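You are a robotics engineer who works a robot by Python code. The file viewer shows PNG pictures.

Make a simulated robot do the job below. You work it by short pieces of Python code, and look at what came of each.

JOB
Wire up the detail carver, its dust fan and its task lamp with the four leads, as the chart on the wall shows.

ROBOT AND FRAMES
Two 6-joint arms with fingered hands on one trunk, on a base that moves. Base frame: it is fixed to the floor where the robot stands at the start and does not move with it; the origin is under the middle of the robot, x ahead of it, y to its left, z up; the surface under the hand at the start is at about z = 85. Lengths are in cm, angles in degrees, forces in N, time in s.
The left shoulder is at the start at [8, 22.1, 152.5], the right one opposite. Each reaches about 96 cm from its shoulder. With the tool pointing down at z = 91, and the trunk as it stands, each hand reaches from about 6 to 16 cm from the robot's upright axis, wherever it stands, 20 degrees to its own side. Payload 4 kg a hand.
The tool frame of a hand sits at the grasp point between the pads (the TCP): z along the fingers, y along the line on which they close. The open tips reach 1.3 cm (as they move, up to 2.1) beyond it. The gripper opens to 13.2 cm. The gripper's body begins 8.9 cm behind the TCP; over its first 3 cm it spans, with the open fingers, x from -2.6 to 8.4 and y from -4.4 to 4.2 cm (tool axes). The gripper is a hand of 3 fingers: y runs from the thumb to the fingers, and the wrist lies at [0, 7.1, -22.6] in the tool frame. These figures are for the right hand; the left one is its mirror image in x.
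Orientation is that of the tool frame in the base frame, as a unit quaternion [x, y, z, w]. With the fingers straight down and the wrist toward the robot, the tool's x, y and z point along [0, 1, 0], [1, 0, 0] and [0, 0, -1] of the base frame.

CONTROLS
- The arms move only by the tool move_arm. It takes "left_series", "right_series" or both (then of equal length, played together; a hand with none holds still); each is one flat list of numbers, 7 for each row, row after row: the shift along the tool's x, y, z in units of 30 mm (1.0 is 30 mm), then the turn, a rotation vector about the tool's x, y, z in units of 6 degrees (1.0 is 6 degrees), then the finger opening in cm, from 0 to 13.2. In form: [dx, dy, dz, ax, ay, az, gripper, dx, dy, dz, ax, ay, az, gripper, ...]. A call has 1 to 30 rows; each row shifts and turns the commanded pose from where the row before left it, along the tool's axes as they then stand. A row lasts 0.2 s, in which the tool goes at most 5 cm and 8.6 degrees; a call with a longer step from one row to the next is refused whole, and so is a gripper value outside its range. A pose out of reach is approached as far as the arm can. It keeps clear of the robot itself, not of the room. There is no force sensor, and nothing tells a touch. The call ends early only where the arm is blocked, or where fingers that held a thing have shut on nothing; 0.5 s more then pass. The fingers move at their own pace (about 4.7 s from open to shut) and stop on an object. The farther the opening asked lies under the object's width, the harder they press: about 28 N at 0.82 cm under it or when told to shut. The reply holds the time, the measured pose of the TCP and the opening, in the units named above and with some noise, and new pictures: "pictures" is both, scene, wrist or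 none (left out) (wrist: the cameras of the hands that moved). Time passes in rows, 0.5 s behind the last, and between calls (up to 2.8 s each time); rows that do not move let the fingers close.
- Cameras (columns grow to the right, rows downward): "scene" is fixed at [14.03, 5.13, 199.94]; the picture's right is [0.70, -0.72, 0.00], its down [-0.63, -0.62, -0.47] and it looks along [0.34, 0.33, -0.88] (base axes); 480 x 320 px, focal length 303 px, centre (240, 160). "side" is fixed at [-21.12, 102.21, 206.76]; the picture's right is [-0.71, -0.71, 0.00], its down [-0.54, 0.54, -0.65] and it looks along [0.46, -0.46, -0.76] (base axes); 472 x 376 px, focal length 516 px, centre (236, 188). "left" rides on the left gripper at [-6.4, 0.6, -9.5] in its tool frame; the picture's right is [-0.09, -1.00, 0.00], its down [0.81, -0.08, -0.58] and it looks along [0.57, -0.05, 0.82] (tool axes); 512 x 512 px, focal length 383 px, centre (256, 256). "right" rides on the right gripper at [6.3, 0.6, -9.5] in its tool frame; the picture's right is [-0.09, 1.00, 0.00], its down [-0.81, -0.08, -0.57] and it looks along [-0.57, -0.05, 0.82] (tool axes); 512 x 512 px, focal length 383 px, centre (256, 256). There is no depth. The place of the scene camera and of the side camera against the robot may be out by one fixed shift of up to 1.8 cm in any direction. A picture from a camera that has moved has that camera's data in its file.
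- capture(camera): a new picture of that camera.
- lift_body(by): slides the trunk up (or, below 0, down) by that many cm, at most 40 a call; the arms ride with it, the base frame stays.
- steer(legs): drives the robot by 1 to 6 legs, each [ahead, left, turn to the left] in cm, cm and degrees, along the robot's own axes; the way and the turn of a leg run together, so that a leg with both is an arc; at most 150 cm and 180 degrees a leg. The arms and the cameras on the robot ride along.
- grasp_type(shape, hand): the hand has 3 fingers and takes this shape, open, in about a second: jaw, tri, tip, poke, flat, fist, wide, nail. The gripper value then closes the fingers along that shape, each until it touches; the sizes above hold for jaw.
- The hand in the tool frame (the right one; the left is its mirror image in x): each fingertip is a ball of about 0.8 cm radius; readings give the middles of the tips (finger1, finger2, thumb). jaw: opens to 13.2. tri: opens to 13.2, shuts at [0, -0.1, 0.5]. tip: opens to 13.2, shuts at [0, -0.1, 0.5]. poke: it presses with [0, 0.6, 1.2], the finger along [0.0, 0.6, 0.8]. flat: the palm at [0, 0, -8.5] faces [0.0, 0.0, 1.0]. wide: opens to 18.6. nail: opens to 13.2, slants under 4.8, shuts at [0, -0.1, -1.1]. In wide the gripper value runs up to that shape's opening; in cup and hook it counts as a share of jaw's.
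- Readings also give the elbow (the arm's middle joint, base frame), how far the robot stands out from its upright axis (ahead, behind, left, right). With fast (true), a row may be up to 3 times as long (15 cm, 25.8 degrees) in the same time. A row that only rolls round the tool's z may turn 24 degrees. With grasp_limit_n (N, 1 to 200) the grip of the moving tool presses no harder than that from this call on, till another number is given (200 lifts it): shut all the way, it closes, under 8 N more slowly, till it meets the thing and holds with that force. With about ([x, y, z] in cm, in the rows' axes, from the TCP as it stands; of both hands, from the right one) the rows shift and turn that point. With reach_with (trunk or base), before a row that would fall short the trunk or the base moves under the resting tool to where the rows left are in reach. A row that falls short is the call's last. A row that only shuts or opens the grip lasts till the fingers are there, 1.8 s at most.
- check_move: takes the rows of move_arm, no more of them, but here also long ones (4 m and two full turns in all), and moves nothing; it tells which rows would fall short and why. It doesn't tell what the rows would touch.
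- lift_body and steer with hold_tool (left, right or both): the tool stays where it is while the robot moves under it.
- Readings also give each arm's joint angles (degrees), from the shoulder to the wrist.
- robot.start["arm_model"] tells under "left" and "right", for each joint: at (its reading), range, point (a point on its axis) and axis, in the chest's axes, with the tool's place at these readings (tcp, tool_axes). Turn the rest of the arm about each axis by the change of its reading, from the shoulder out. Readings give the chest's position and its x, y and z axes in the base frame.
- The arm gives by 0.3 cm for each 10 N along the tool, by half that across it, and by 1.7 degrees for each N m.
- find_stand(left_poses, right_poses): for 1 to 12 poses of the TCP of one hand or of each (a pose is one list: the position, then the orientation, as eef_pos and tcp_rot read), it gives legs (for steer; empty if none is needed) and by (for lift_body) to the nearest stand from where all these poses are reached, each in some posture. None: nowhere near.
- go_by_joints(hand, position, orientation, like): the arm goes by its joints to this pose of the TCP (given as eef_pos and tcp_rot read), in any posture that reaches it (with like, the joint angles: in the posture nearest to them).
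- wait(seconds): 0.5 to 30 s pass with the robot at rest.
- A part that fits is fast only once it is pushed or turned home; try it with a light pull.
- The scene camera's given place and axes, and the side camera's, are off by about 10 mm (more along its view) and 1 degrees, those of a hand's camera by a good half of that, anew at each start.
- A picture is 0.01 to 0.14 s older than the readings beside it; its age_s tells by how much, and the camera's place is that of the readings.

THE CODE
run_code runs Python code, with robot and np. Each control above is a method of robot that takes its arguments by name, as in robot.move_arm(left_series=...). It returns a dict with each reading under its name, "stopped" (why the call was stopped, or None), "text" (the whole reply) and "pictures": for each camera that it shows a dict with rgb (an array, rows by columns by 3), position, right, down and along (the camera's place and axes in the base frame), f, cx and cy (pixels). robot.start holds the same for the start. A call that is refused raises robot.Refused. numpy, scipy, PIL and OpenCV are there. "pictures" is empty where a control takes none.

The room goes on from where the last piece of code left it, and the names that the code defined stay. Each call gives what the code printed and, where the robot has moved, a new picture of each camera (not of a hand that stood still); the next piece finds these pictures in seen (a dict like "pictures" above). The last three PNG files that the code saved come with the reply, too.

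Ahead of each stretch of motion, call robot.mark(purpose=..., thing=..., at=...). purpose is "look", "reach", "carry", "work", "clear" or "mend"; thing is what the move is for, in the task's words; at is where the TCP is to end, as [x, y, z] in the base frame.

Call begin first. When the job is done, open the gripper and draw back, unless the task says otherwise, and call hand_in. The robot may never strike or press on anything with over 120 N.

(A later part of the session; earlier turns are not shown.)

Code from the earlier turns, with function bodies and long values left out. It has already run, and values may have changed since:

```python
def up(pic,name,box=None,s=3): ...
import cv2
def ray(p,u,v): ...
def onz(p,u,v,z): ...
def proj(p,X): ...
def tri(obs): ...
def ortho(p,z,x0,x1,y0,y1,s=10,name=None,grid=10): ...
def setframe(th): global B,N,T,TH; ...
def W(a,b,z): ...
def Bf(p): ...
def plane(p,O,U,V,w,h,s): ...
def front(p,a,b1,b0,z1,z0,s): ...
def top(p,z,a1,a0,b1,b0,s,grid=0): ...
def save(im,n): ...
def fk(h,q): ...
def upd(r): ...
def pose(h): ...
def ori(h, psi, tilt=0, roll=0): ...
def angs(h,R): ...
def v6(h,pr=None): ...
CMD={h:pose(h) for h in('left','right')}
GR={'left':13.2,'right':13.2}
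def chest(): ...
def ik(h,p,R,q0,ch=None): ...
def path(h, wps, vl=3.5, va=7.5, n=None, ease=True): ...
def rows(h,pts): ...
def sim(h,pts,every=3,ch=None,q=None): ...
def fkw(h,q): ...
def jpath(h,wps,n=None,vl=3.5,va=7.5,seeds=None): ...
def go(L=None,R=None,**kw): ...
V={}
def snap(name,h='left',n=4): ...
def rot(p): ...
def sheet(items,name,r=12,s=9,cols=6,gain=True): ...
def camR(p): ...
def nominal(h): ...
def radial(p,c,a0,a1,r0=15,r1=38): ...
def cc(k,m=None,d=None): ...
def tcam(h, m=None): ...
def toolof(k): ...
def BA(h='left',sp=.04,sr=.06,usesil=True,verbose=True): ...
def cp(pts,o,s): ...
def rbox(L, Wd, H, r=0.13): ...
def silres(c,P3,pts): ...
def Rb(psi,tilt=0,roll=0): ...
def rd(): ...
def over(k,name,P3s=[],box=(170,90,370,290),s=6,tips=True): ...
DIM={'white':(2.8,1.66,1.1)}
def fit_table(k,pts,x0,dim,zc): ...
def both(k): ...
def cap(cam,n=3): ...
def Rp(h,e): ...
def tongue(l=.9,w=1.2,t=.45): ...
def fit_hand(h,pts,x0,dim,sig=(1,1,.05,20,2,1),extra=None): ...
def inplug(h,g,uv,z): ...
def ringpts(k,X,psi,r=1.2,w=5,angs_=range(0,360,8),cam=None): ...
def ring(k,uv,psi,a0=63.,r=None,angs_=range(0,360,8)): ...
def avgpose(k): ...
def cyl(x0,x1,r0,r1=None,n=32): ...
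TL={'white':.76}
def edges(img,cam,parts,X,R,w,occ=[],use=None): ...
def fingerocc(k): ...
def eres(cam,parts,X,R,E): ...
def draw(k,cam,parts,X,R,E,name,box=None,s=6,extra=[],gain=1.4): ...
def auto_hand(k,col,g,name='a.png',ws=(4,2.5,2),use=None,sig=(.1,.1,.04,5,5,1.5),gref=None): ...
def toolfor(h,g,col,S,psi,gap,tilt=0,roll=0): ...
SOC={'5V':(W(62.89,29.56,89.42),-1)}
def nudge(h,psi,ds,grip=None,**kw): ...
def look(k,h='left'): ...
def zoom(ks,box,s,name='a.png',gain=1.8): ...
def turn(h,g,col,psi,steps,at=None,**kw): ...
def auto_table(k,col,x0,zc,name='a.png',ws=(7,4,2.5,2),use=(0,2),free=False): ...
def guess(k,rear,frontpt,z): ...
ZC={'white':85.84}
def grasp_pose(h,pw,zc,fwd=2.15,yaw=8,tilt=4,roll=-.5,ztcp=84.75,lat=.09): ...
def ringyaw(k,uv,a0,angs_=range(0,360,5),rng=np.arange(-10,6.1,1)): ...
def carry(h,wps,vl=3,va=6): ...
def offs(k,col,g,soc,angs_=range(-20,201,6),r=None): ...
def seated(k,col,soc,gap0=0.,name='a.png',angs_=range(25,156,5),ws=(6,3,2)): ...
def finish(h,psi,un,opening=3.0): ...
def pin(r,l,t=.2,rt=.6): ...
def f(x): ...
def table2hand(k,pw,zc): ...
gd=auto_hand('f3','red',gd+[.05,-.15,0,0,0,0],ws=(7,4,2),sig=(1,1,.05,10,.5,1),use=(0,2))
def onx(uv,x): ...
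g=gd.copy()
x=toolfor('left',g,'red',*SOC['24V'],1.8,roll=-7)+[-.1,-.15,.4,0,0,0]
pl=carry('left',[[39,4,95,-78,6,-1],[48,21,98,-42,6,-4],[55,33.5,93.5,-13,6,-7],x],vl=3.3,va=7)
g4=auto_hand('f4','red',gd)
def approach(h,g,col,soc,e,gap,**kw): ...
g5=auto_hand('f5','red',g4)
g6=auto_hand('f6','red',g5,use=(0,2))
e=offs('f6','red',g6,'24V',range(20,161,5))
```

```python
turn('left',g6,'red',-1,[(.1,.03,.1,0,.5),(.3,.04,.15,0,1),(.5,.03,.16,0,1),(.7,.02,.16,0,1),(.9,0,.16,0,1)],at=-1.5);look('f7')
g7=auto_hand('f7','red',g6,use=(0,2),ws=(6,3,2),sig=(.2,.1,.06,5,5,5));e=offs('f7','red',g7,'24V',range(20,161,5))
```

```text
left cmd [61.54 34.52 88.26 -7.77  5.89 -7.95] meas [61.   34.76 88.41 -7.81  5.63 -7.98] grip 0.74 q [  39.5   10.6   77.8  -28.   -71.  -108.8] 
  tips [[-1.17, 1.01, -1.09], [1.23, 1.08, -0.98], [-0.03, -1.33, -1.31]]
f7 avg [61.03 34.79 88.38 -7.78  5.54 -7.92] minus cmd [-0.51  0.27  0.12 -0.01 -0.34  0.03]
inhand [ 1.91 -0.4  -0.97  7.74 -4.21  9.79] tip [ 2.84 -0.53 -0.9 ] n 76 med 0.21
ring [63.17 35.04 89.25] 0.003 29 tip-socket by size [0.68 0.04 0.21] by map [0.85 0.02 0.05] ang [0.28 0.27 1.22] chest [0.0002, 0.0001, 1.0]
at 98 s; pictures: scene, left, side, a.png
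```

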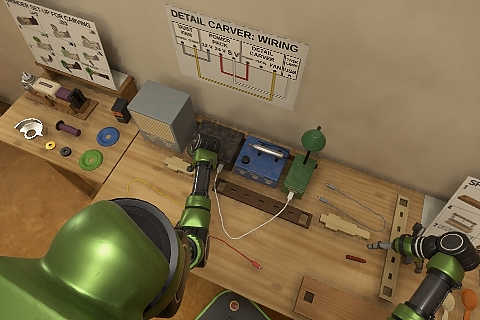

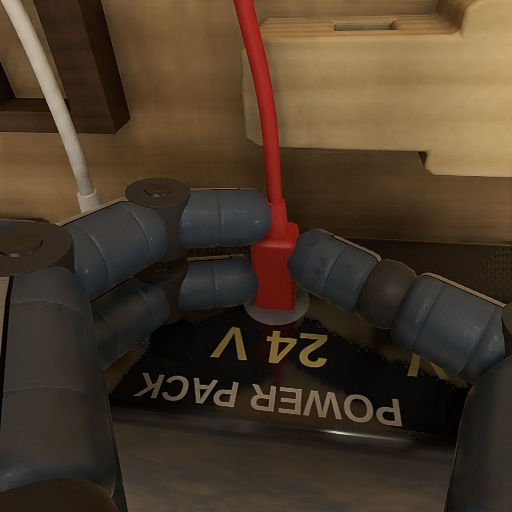

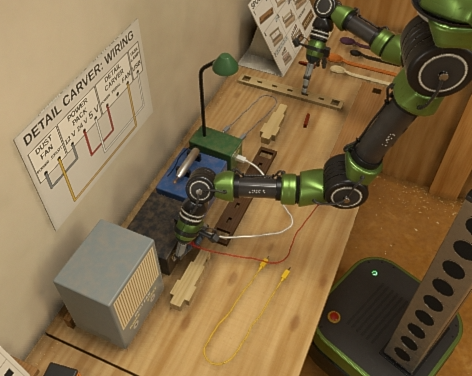

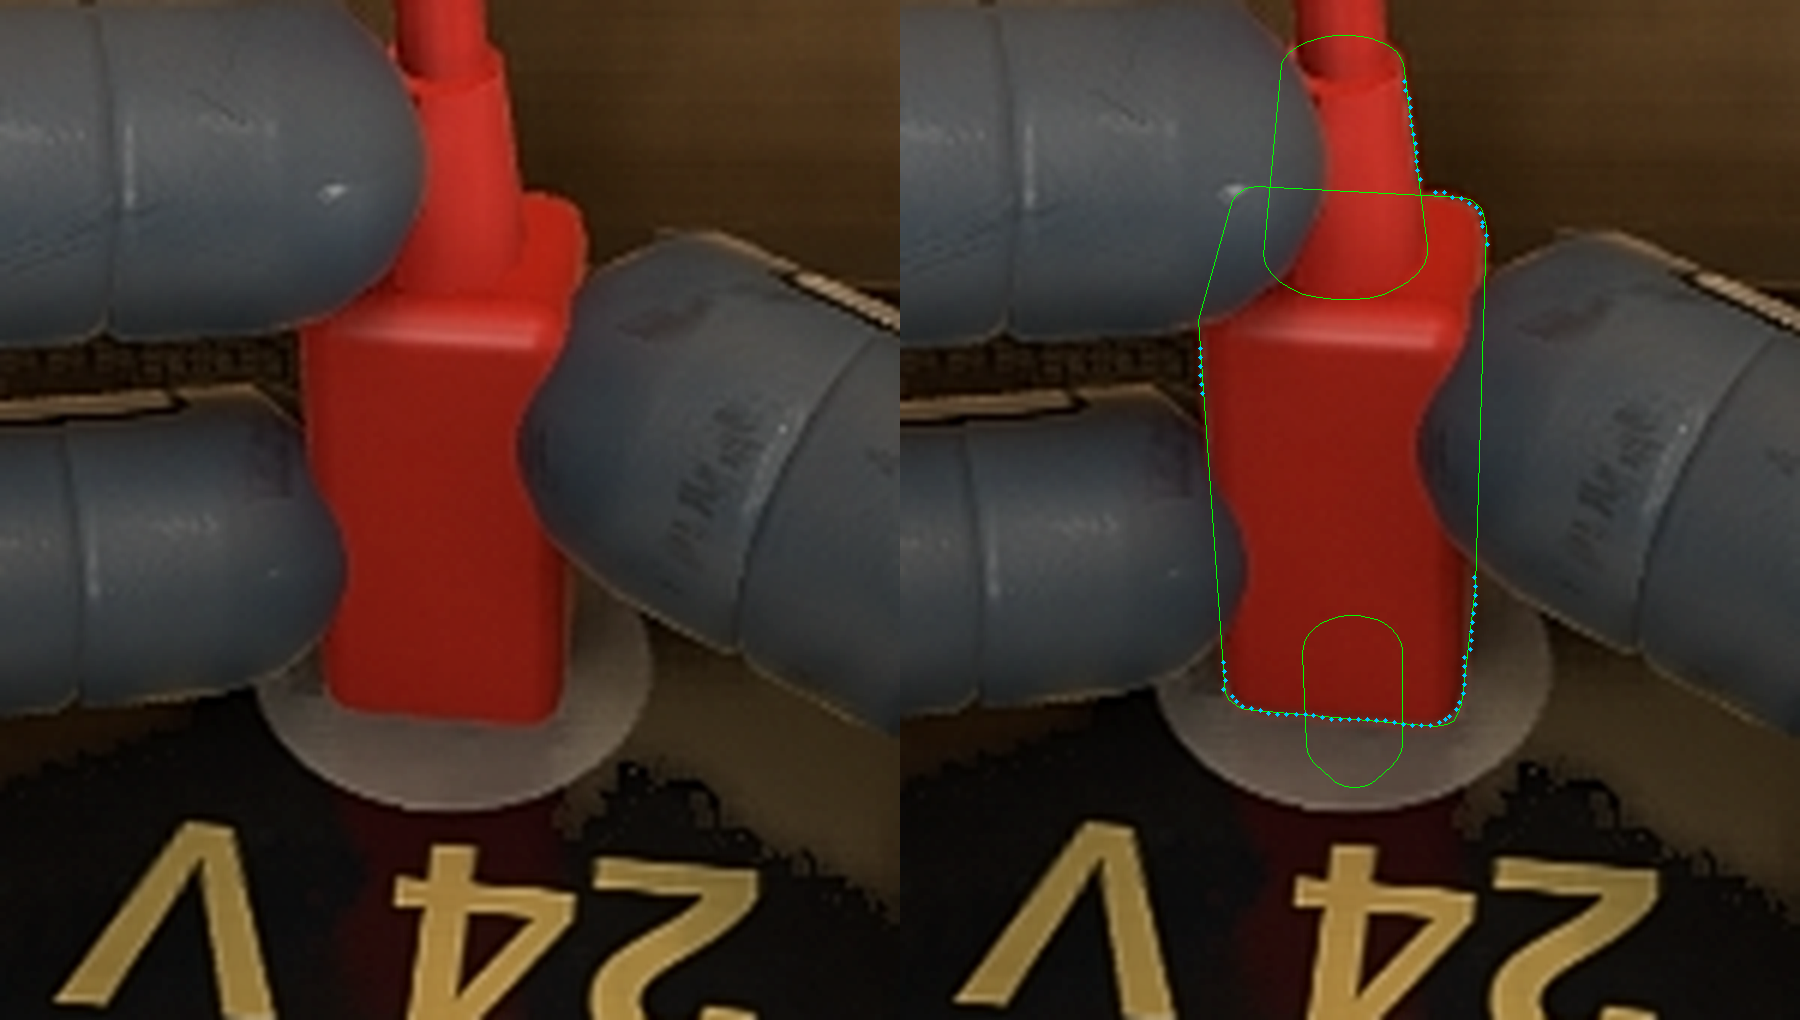

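```python
nudge('left',-1,[(.15,-.02,0),(.3,-.05,0)]);look('f8')
g8=auto_hand('f8','red',g7,use=(0,2),ws=(4,3,2),sig=(.2,.1,.06,5,5,5));e=offs('f8','red',g8,'24V',range(20,161,5))
```

```text
left cmd [61.84 34.46 88.26 -7.77  5.89 -7.95] meas [61.08 34.72 88.3  -7.74  5.28 -7.93] grip 0.76 q [  39.3   10.9   77.2  -28.2  -71.  -108.6] 
  tips [[-1.17, 1.01, -1.09], [1.23, 1.08, -0.98], [-0.03, -1.33, -1.31]]
f8 avg [61.02 34.71 88.33 -7.73  5.32 -7.93] minus cmd [-0.82  0.25  0.07  0.04 -0.56  0.02]
inhand [ 1.84 -0.4  -0.98  7.8  -3.98 10.29] tip [ 2.77 -0.53 -0.91] n 75 med 0.23
ring [63.02 34.99 89.25] 0.003 28 tip-socket by size [0.74 0.02 0.17] by map [0.84 0.01 0.08] ang [0.42 0.27 1.74] chest [-0.0006, 0.0, 1.0]
at 98 s; pictures: scene, side, a.png
```

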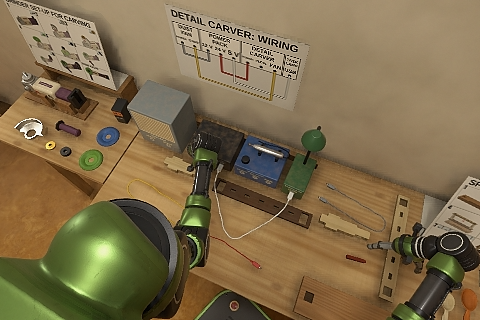

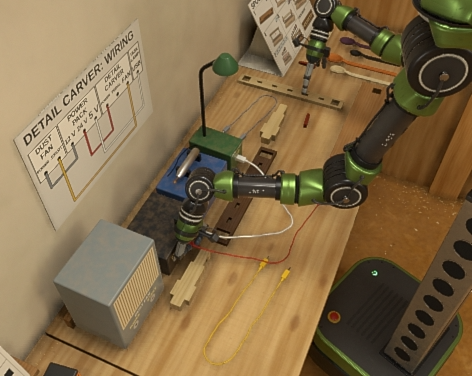

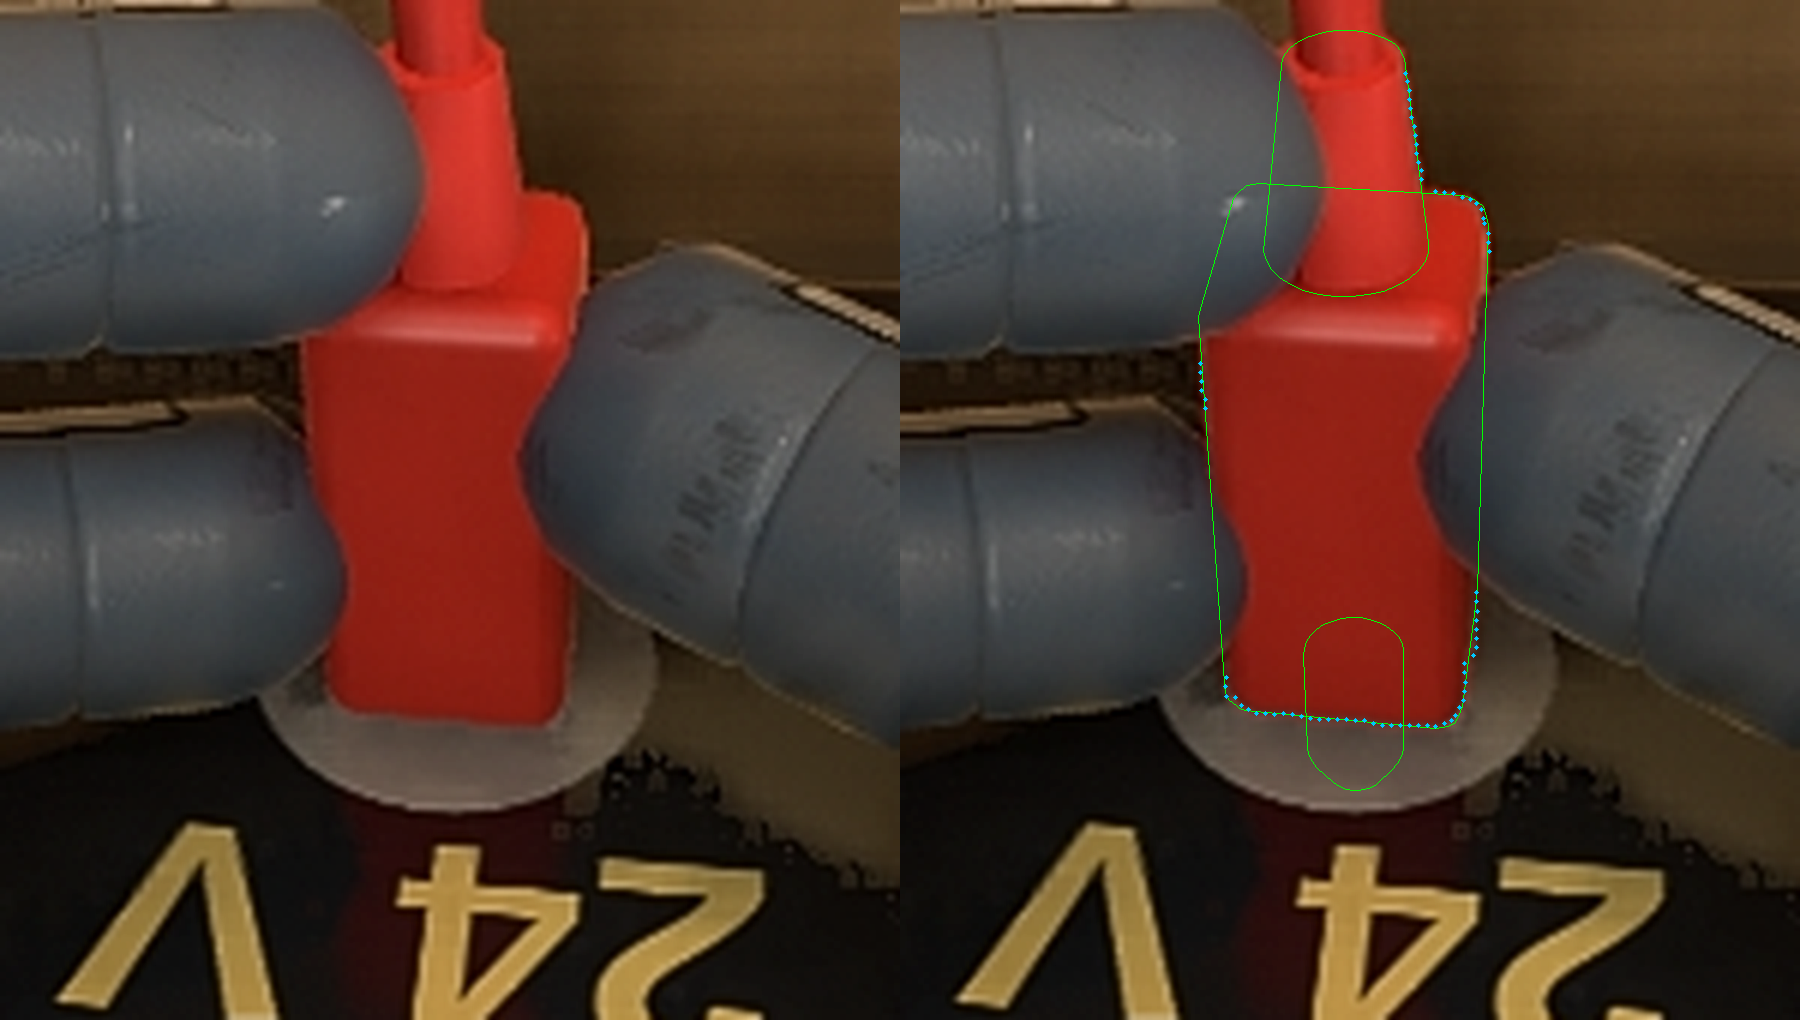

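```python
finish('left',-1,(-.88,.07,-.03),2.2);look('f9');print(seated('f9','red','24V',0))
S2=cap('scene',8);D2=cap('side',8)
save(np.vstack([top(S2,85.3,70,20,70,-20,14,10),top(D2,85.3,70,20,70,-20,14,10)]),'b.png')
```

```text
left cmd [60.96 34.55 88.23 -7.77  5.89 -7.95] meas [60.89 34.72 88.39 -7.94  5.76 -7.86] grip 0.76 q [  39.6   10.1   78.6  -27.9  -70.9 -108.9] 
  tips [[-1.17, 1.01, -1.09], [1.23, 1.08, -0.98], [-0.03, -1.33, -1.31]]
left cmd [60.69 34.55 88.23 -7.77  5.89 -7.95] meas [61.   34.85 88.46 -7.82  5.87 -7.88] grip 0.83 q [  39.7    9.9   78.8  -27.8  -70.8 -109. ] 
  tips [[-1.17, 1.01, -1.09], [1.23, 1.08, -0.98], [0.02, -1.41, -1.29]]
pull chest [0.0022, 0.0006, 1.0]
left cmd [60.89 34.55 88.23 -7.77  5.89 -7.95] meas [61.   34.83 88.44 -7.94  5.76 -7.86] grip 2.19 q [  39.7    9.9   78.9  -27.8  -70.8 -109.1] 
  tips [[-1.22, 1.85, -1.06], [1.14, 1.88, -1.08], [0.02, -2.05, -1.24]]
free chest [0.0026, 0.0007, 1.0]
f9 avg [60.98 34.76 88.44 -7.87  5.77 -7.92] minus cmd [ 0.09  0.21  0.22 -0.1  -0.12  0.03]
ring [63.2  35.05 89.28] 0.003 gap,lat,yaw,pitch,roll [0.03 0.02 1.   4.56 5.97] 169
[ 2.21 -0.51 -0.7   7.93 -0.06 14.6 ]
at 101 s; pictures: scene, left, side, a.png, b.png
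```

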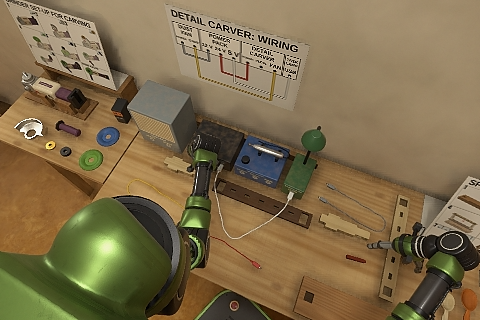

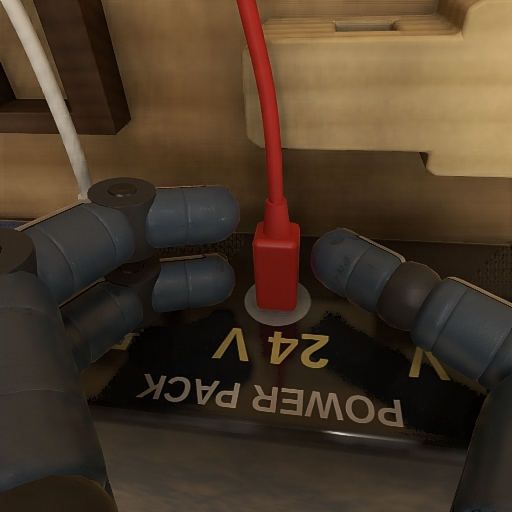

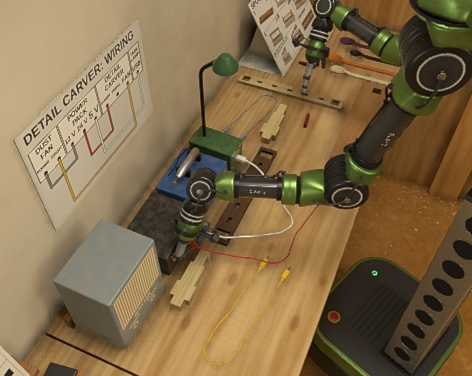

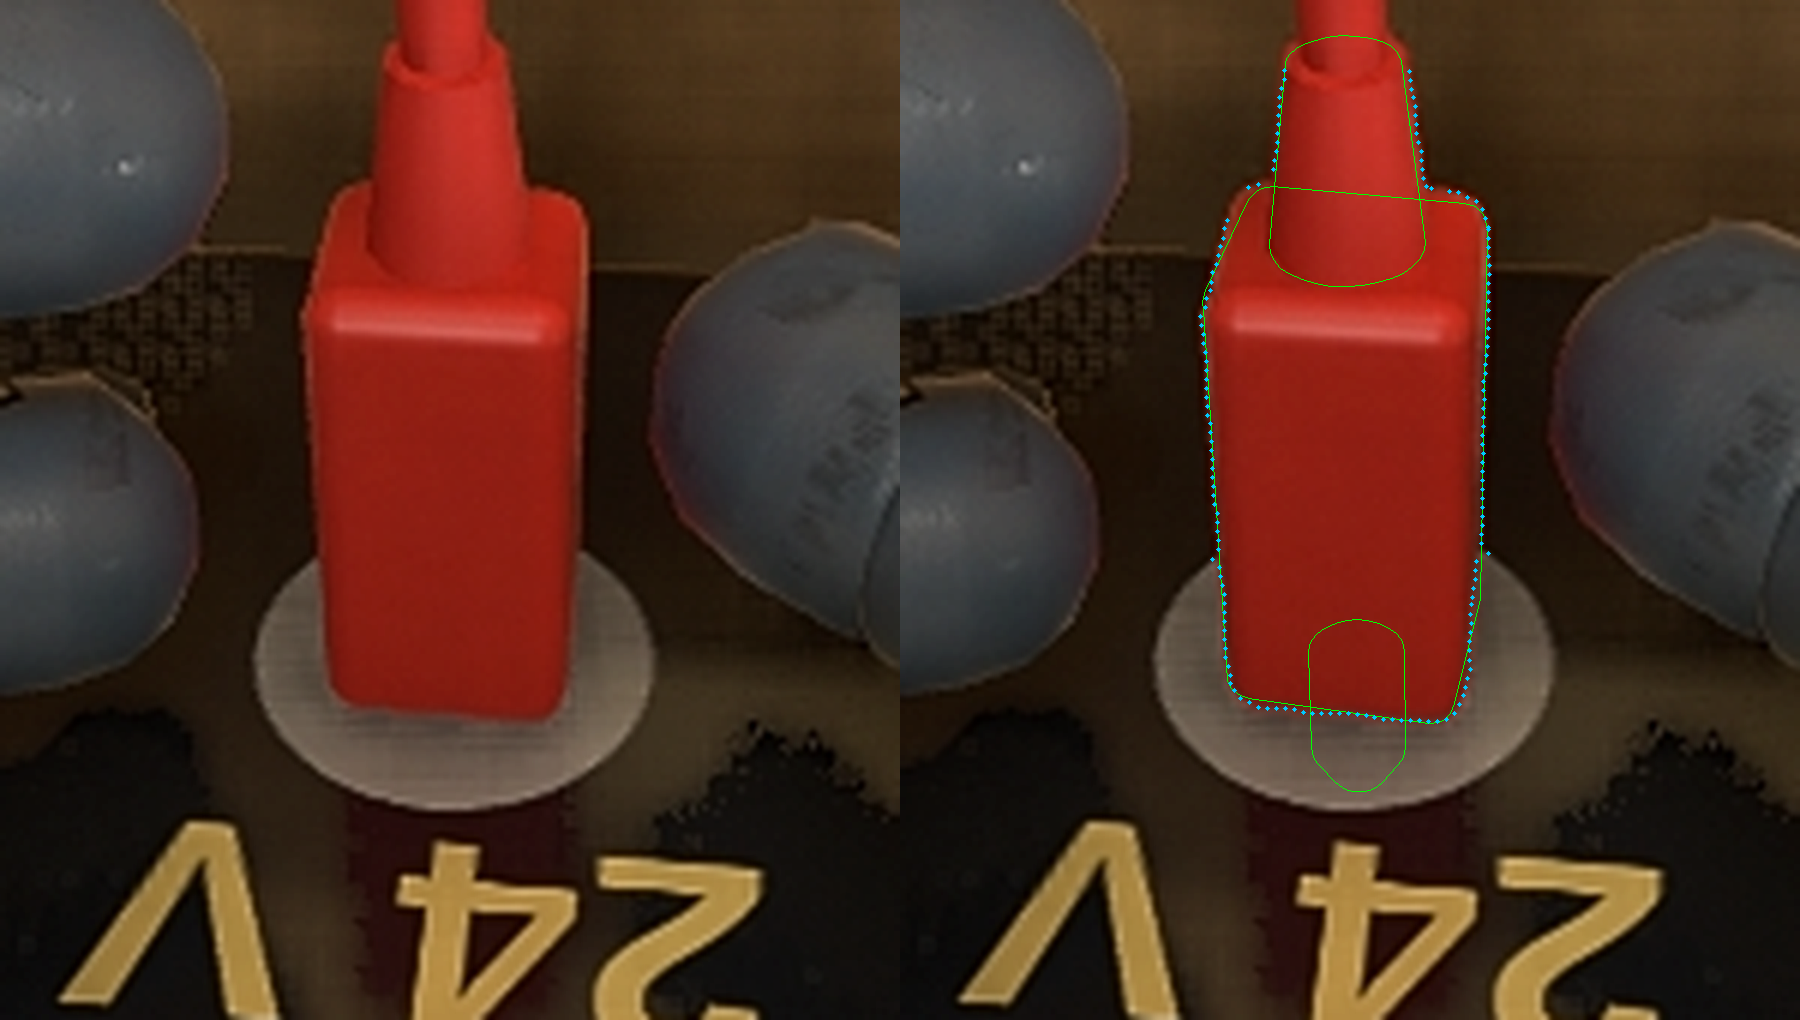

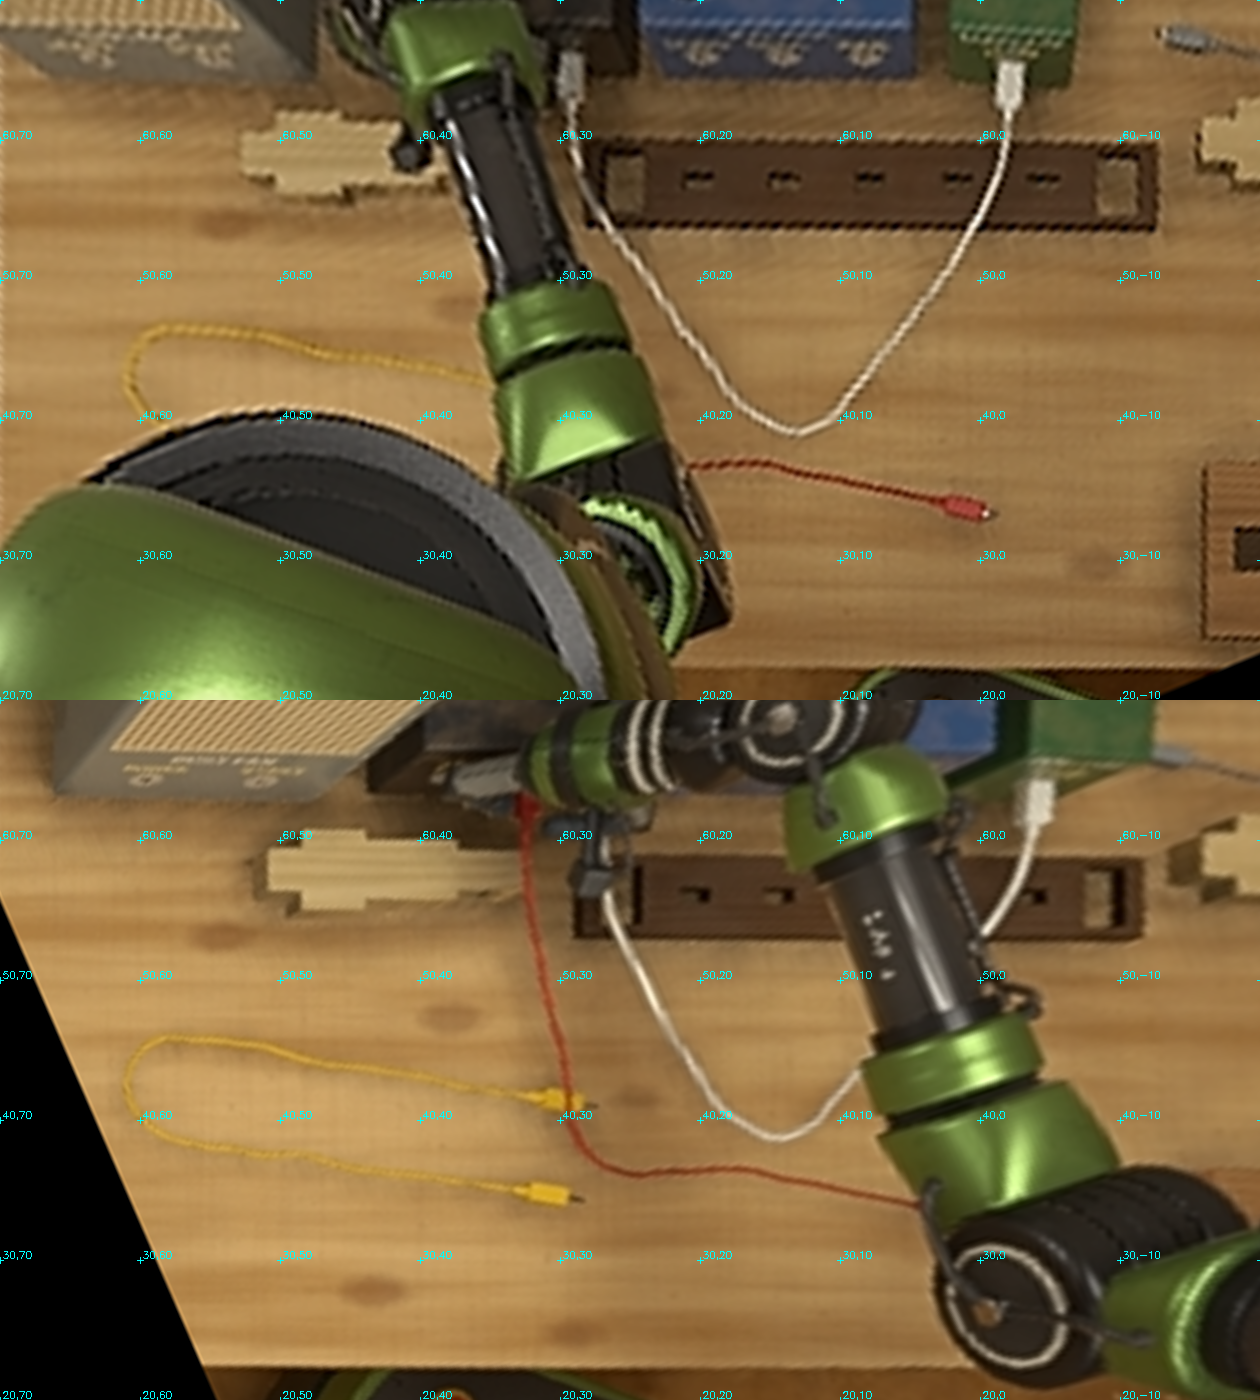

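```python
robot.mark(purpose='reach',thing='red lead, second plug',at=W(33.1,3.9,84.8).round(1).tolist())
pl=path('left',[[59.8,35,92,-9,6,-7,2.3],[49,20,95,-45,6,-3,2.7],[36,6.5,91.5,-95,6,0,2.7],[33.2,4.6,87.5,-108,6,0,2.7]]);sim('left',pl,3)
print(robot.check_move(left_series=rows('left',pl)[0])['text'])
```

```text
0 [60.6 34.8 89.9 -8.   5.9 -7.6] q [  40.   10.   81.  -28.  -73. -110.] e0.00 elb [ 25.  21. 116.] wr [ 58.  31. 113.]
3 [ 55.3  29.7  94.2 -21.9   6.   -5. ] q [  35.   -2.  102.  -26.  -75. -122.] e0.00 elb [ 18.  18. 115.] wr [ 51.  26. 117.]
6 [ 49.9  21.1  95.  -41.9   6.   -3.2] q [  23.  -14.  115.  -23.  -71. -130.] e0.00 elb [ 10.  17. 115.] wr [ 44.  18. 118.]
9 [ 43.9  14.1  94.4 -63.8   6.   -1.5] q [  11.  -25.  121.  -20.  -63. -137.] e0.00 elb [  3.  20. 117.] wr [ 37.  13. 117.]
12 [ 38.2   8.4  92.6 -85.7   6.   -0.2] q [  -3.  -32.  122.  -18.  -53. -142.] e0.00 elb [  0.  25. 119.] wr [ 31.  10. 115.]
15 [  33.7    4.9   88.4 -105.4    6.     0. ] q [ -13.  -35.  117.  -12.  -42. -152.] e0.00 elb [  0.  28. 120.] wr [ 28.   9. 111.]
16 [  33.2    4.6   87.5 -108.     6.     0. ] q [ -14.  -35.  115.  -11.  -41. -154.] e0.00 elb [  0.  28. 120.] wr [ 27.   9. 110.]
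every row is in reach
left fingertips at the last pose, as now bent (base frame): [[27.2, 17.9, 88.5], [27.3, 15.5, 88.8], [31.1, 17.0, 88.7]]
at 101 s; pictures: scene, side
```

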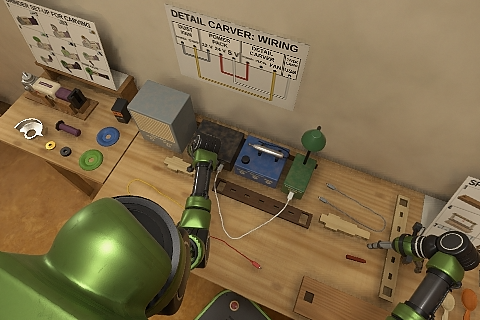

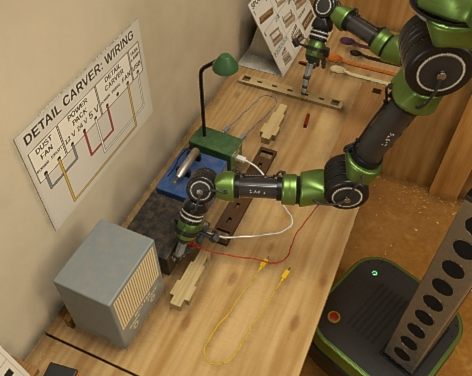

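```python
go(pl);look('g1')
def blob(k,col):
    im=V[k]['rgb'].astype(float);r,g_,b=im[...,0],im[...,1],im[...,2]
    m={'red':(r>2.2*g_)&(r>50),'yellow':(b<.3*r)&(g_>.62*r)&(r>60)}[col].astype(np.uint8)
    m=cv2.morphologyEx(m,cv2.MORPH_OPEN,cv2.getStructuringElement(cv2.MORPH_ELLIPSE,(23,23)))
    n,lab,stt,cen=cv2.connectedComponentsWithStats(m);i=1+np.argmin(np.linalg.norm(cen[1:]-[268,240],axis=1))
    P=np.argwhere(lab==i)[:,::-1]+.5;c=P.mean(0);d=np.linalg.svd(P-c,full_matrices=False)[2][0];d*=np.sign(d[1]);t=(P-c)@d
    return guess(k,c+d*(t.max()-45),c+d*t.max(),ZC[col]+.5)
pw=auto_table('g1','red',blob('g1','red'),ZC['red'])
```

```text
left cmd [  33.2    4.6   87.5 -108.     6.     0. ] meas [  33.29    4.84   87.43 -108.04    5.84   -0.19] grip 2.66 q [ -14.2  -35.6  115.3  -10.9  -40.4 -154.2] 
  tips [[-1.14, 2.04, -1.09], [1.18, 2.15, -1.12], [-0.03, -2.26, -1.25]]
g1 avg [  33.29    4.83   87.46 -107.98    5.83   -0.17] minus cmd [ 0.09  0.23 -0.04  0.02 -0.17 -0.17]
table plug [  32.61    1.9  -104.01   -0.     -0.  ] n 140 med 0.19
at 105 s; pictures: scene, left, side, a.png
```

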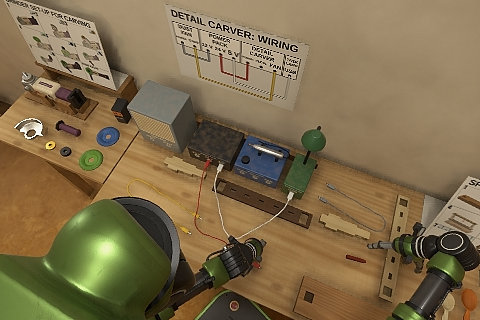

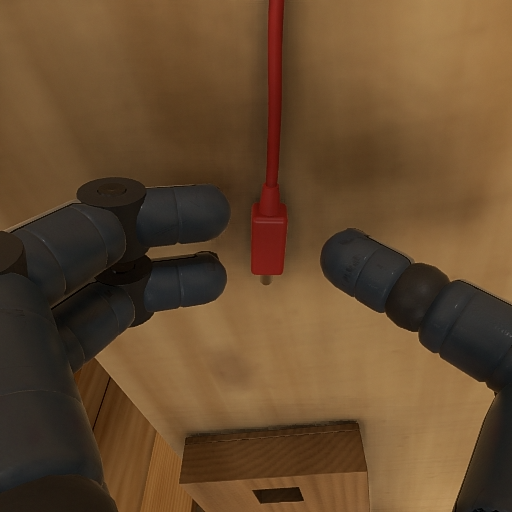

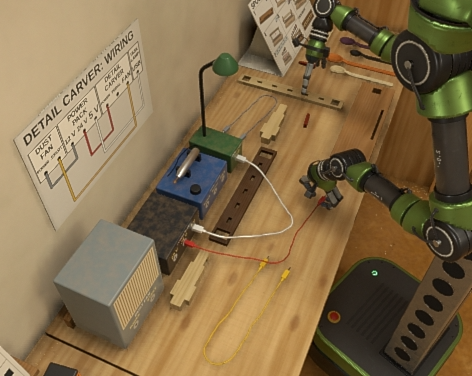

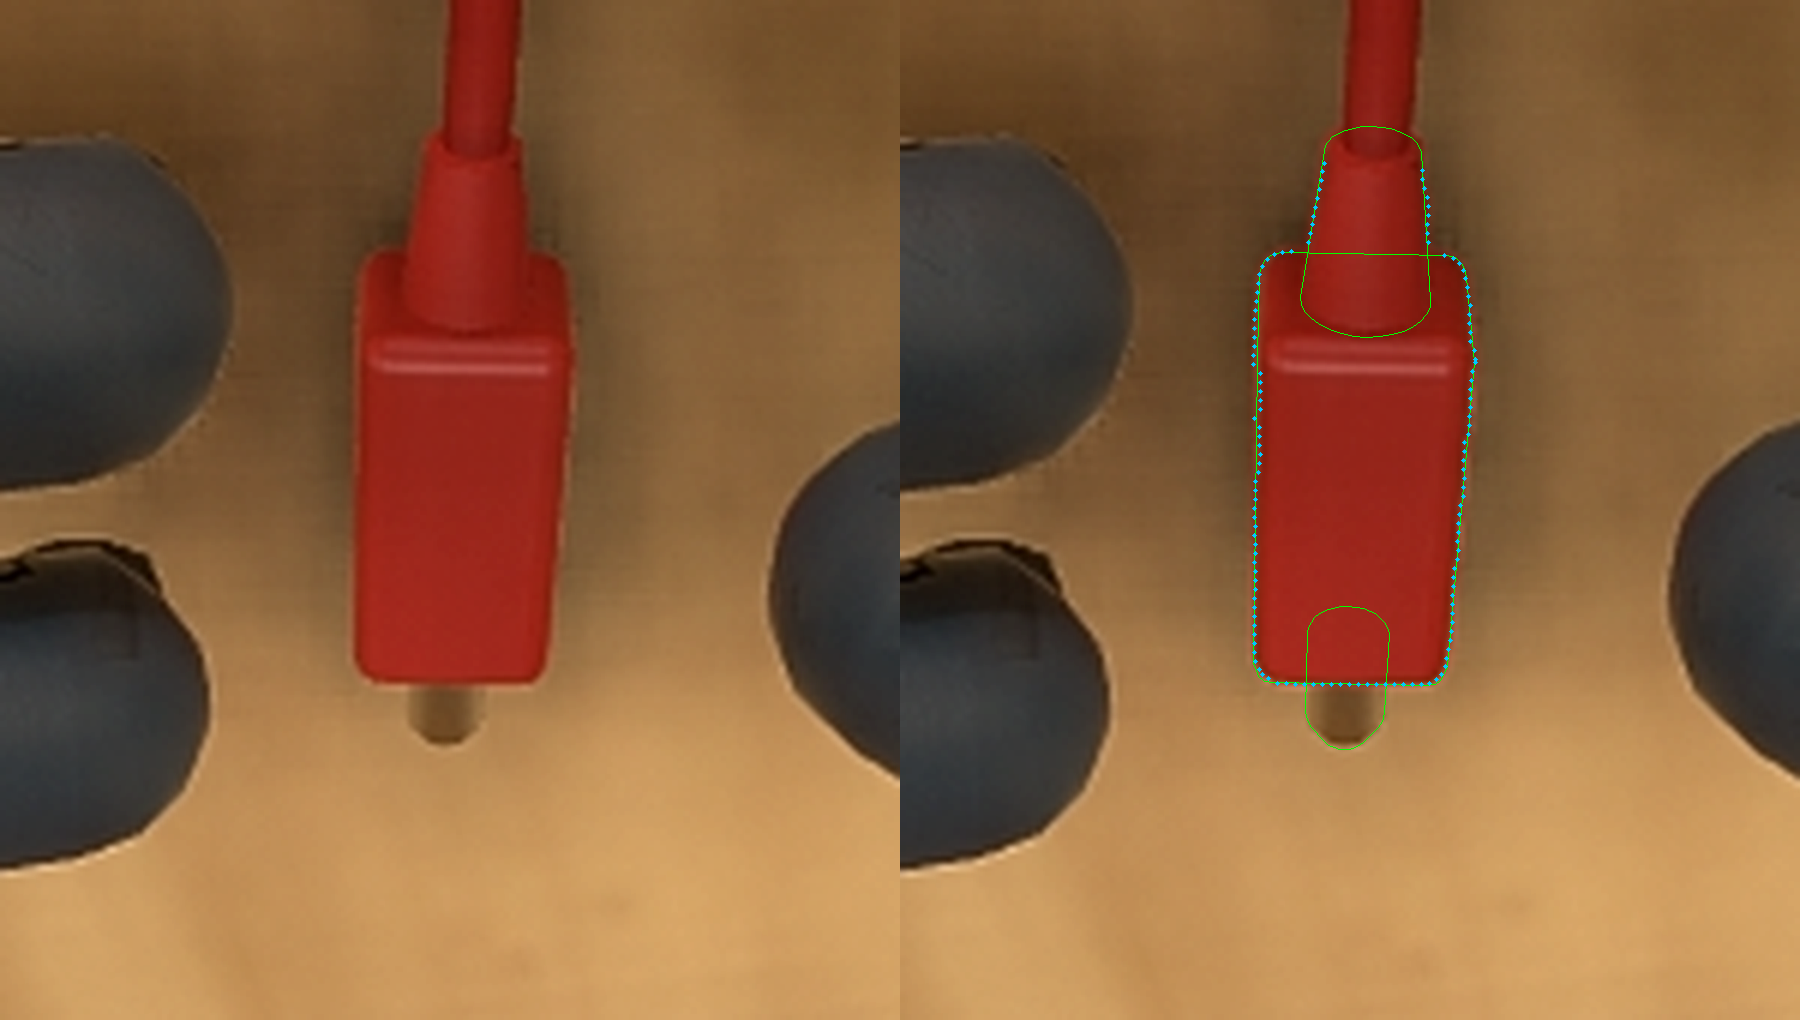

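```python
def pick(h,k,col,pw,fwd=2.22,yaw=5,tilt=6,comp=(.28,.1,.3),op=2.7,force=9,xt=2.17,roll=-.5):
    sg=1 if h=='left' else -1
    x=grasp_pose(h,pw,ZC[col],fwd,yaw=yaw,tilt=tilt,roll=roll);x[:3]-=comp;x1=x.copy();x1[2]+=1.4
    go(**{'L' if h=='left' else 'R':path(h,[np.r_[x1,op],np.r_[x,op]],vl=1.5)});look(k+'a',h)
    pw=auto_table(k+'a',col,pw,ZC[col],None);gd=table2hand(k+'a',pw,ZC[col]);print('open',gd)
    want=np.array([sg*xt,-.1-xt*np.tan(np.radians(yaw)),gd[2]]);d=Bf(toolof(k+'a')[1]@(gd[:3]-want));d[2]=0;print('trim',d)
    assert np.linalg.norm(d)<.6
    x=v6(h,CMD[h])+np.r_[d*1.2,0,0,0]
    go(**{'L' if h=='left' else 'R':[np.r_[x,op],np.r_[x,0],np.r_[x,0]]},grasp_limit_n=force);look(k+'b',h)
    return auto_hand(k+'b',col,np.r_[(gd[:3]+want)/2,gd[3:]],ws=(8,4,2),sig=(1,1,.05,10,1,3),use=(0,2))
gd=pick('left','g2','red',pw)
```

```text
left cmd [  32.73    3.87   84.45 -109.01    6.     -0.5 ] meas [  32.89    3.93   84.82 -109.1     5.84   -0.13] grip 2.75 q [ -16.9  -34.   109.8  -13.6  -37.  -150.5] 
  tips [[-1.14, 2.04, -1.09], [1.18, 2.15, -1.12], [0.0, -2.23, -1.31]]
g2a avg [  32.93    3.99   84.83 -109.16    5.86   -0.12] minus cmd [ 0.2   0.11  0.38 -0.15 -0.14  0.38]
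table plug [  32.6     1.83 -103.99    0.      0.  ] n 164 med 0.3
open [ 2.24 -0.39 -0.81  5.21 -5.83  0.65]
trim [ 0.07 -0.1   0.  ]
left cmd [  32.82    3.76   84.45 -109.01    6.     -0.5 ] meas [  33.1     3.82   84.78 -109.25    5.91   -0.37] grip 0.88 q [ -17.   -33.5  109.6  -13.3  -37.5 -150.6] 
  tips [[-1.17, 1.09, -1.09], [1.26, 1.19, -1.12], [0.03, -1.3, -1.27]]
g2b avg [  33.07    3.78   84.73 -109.19    5.87   -0.37] minus cmd [ 0.25  0.02  0.28 -0.19 -0.13  0.13]
inhand [ 2.06 -0.32 -0.87  6.68 -5.24  3.7 ] tip [ 2.99 -0.43 -0.78] n 80 med 0.19
at 108 s; pictures: scene, left, side, a.png
```

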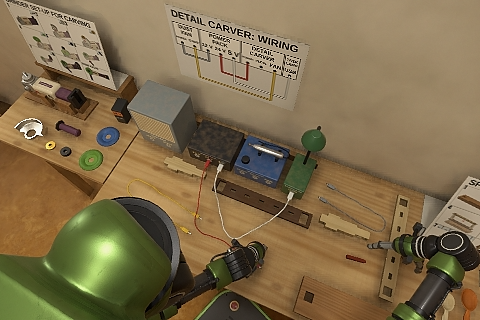

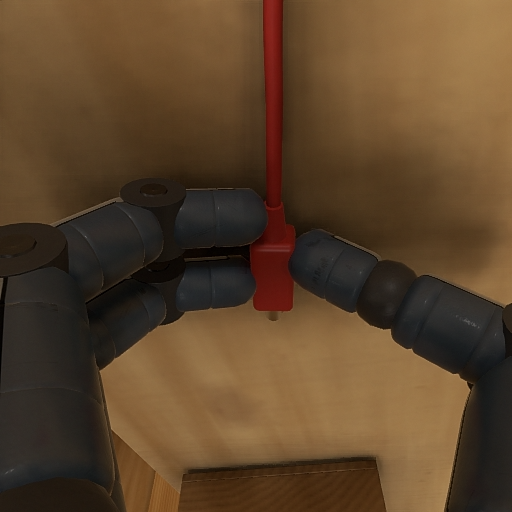

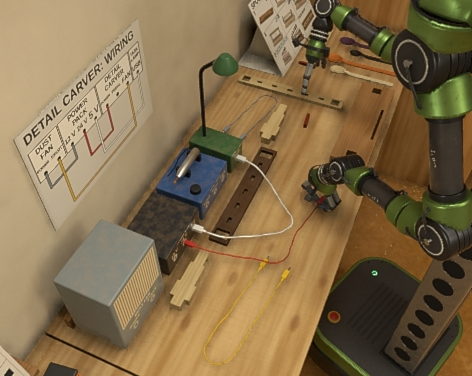

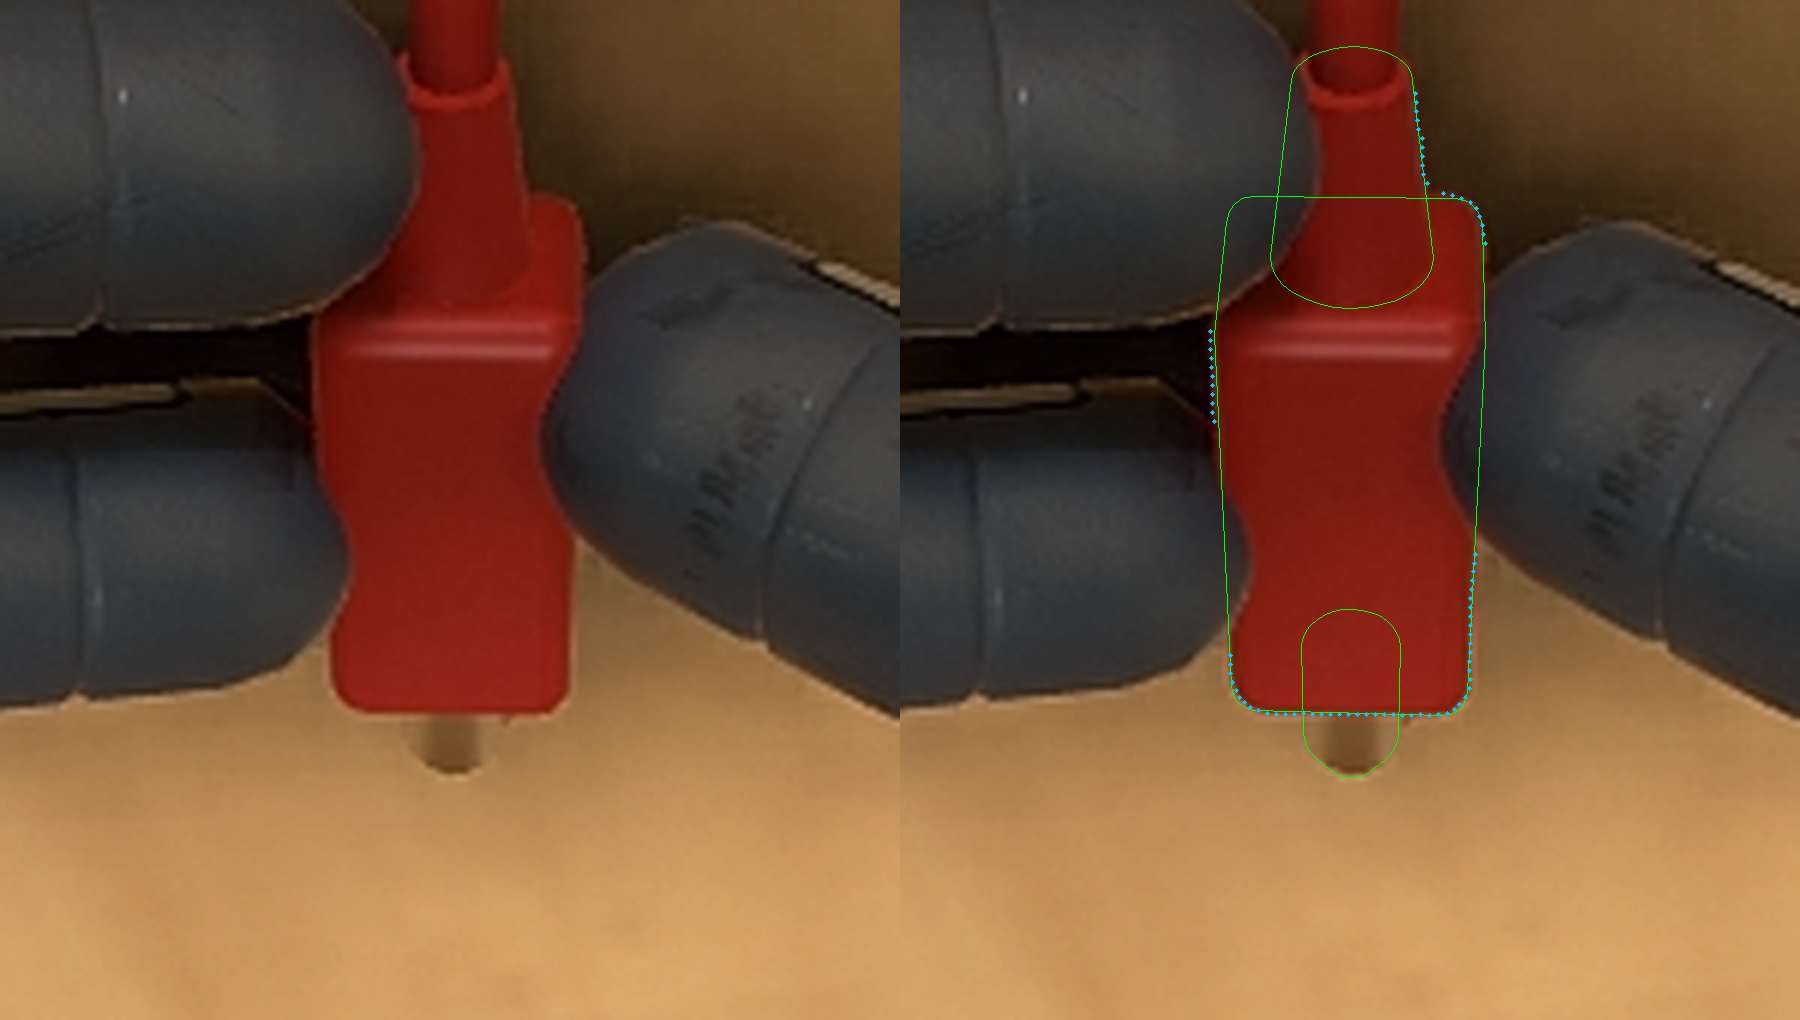

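```python
import inspect
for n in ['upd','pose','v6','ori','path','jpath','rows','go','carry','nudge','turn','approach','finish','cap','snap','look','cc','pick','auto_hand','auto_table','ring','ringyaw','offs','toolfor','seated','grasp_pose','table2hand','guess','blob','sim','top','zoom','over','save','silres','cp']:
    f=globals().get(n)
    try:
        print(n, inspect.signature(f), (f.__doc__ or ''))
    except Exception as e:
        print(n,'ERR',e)
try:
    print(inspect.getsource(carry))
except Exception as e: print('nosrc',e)
print(CMD,GR,SOC,DIM,TL,ZC)
print(pose('left'),pose('right'))
print([k for k in V])
```

```text
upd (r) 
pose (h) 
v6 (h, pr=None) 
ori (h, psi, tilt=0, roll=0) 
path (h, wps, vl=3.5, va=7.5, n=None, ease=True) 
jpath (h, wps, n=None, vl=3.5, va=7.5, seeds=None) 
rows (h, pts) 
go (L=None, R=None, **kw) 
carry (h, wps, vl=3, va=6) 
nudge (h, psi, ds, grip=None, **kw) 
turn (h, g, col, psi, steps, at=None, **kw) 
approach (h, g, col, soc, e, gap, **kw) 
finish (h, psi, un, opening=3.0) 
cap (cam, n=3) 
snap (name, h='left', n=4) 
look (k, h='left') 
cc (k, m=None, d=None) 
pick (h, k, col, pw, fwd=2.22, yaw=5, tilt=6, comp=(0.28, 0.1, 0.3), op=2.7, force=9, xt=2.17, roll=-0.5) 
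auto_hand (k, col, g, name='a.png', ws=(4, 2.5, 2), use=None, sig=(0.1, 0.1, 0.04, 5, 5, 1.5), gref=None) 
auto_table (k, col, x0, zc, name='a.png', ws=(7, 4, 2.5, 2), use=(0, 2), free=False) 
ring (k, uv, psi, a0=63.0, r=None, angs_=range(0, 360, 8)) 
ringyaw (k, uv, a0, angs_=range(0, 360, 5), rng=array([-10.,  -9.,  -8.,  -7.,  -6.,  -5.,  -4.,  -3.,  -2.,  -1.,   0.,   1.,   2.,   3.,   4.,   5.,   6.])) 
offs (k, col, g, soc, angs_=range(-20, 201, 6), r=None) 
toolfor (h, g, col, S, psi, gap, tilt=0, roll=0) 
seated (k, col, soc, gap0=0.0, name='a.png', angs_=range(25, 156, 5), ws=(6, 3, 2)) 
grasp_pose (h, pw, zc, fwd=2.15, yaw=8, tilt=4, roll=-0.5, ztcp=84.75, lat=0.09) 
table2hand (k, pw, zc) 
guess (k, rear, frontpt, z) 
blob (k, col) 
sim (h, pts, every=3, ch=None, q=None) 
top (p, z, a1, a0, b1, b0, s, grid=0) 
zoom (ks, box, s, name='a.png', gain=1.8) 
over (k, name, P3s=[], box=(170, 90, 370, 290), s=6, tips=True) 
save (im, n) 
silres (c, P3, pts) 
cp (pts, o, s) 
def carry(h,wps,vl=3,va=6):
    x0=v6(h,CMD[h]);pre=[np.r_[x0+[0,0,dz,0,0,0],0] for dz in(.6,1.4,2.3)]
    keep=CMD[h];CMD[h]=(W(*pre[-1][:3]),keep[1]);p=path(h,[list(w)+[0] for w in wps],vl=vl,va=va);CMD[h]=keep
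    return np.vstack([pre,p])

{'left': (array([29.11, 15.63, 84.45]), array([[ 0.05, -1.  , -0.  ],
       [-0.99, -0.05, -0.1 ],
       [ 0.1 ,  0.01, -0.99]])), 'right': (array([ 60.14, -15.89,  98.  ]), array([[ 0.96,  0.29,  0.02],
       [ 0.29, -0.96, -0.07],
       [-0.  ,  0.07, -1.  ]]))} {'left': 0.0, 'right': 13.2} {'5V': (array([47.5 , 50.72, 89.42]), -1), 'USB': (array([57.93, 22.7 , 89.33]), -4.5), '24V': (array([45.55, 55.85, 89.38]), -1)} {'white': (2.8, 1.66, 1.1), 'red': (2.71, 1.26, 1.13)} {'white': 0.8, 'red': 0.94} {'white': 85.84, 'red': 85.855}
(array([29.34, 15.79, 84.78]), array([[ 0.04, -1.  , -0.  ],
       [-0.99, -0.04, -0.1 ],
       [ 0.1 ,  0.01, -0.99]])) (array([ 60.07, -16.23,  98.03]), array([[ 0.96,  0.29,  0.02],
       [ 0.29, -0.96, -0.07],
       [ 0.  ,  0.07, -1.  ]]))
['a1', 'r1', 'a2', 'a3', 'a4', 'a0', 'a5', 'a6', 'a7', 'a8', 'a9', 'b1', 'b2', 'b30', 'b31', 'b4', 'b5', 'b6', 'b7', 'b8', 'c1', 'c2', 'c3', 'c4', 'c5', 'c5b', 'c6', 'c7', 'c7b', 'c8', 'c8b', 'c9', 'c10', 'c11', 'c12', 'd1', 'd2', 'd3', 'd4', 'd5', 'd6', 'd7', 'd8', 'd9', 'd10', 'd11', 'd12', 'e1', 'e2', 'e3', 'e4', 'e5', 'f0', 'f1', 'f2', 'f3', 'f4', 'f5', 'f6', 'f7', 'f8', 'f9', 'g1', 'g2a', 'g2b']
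at 108 s; pictures: none, as the robot has not moved
```

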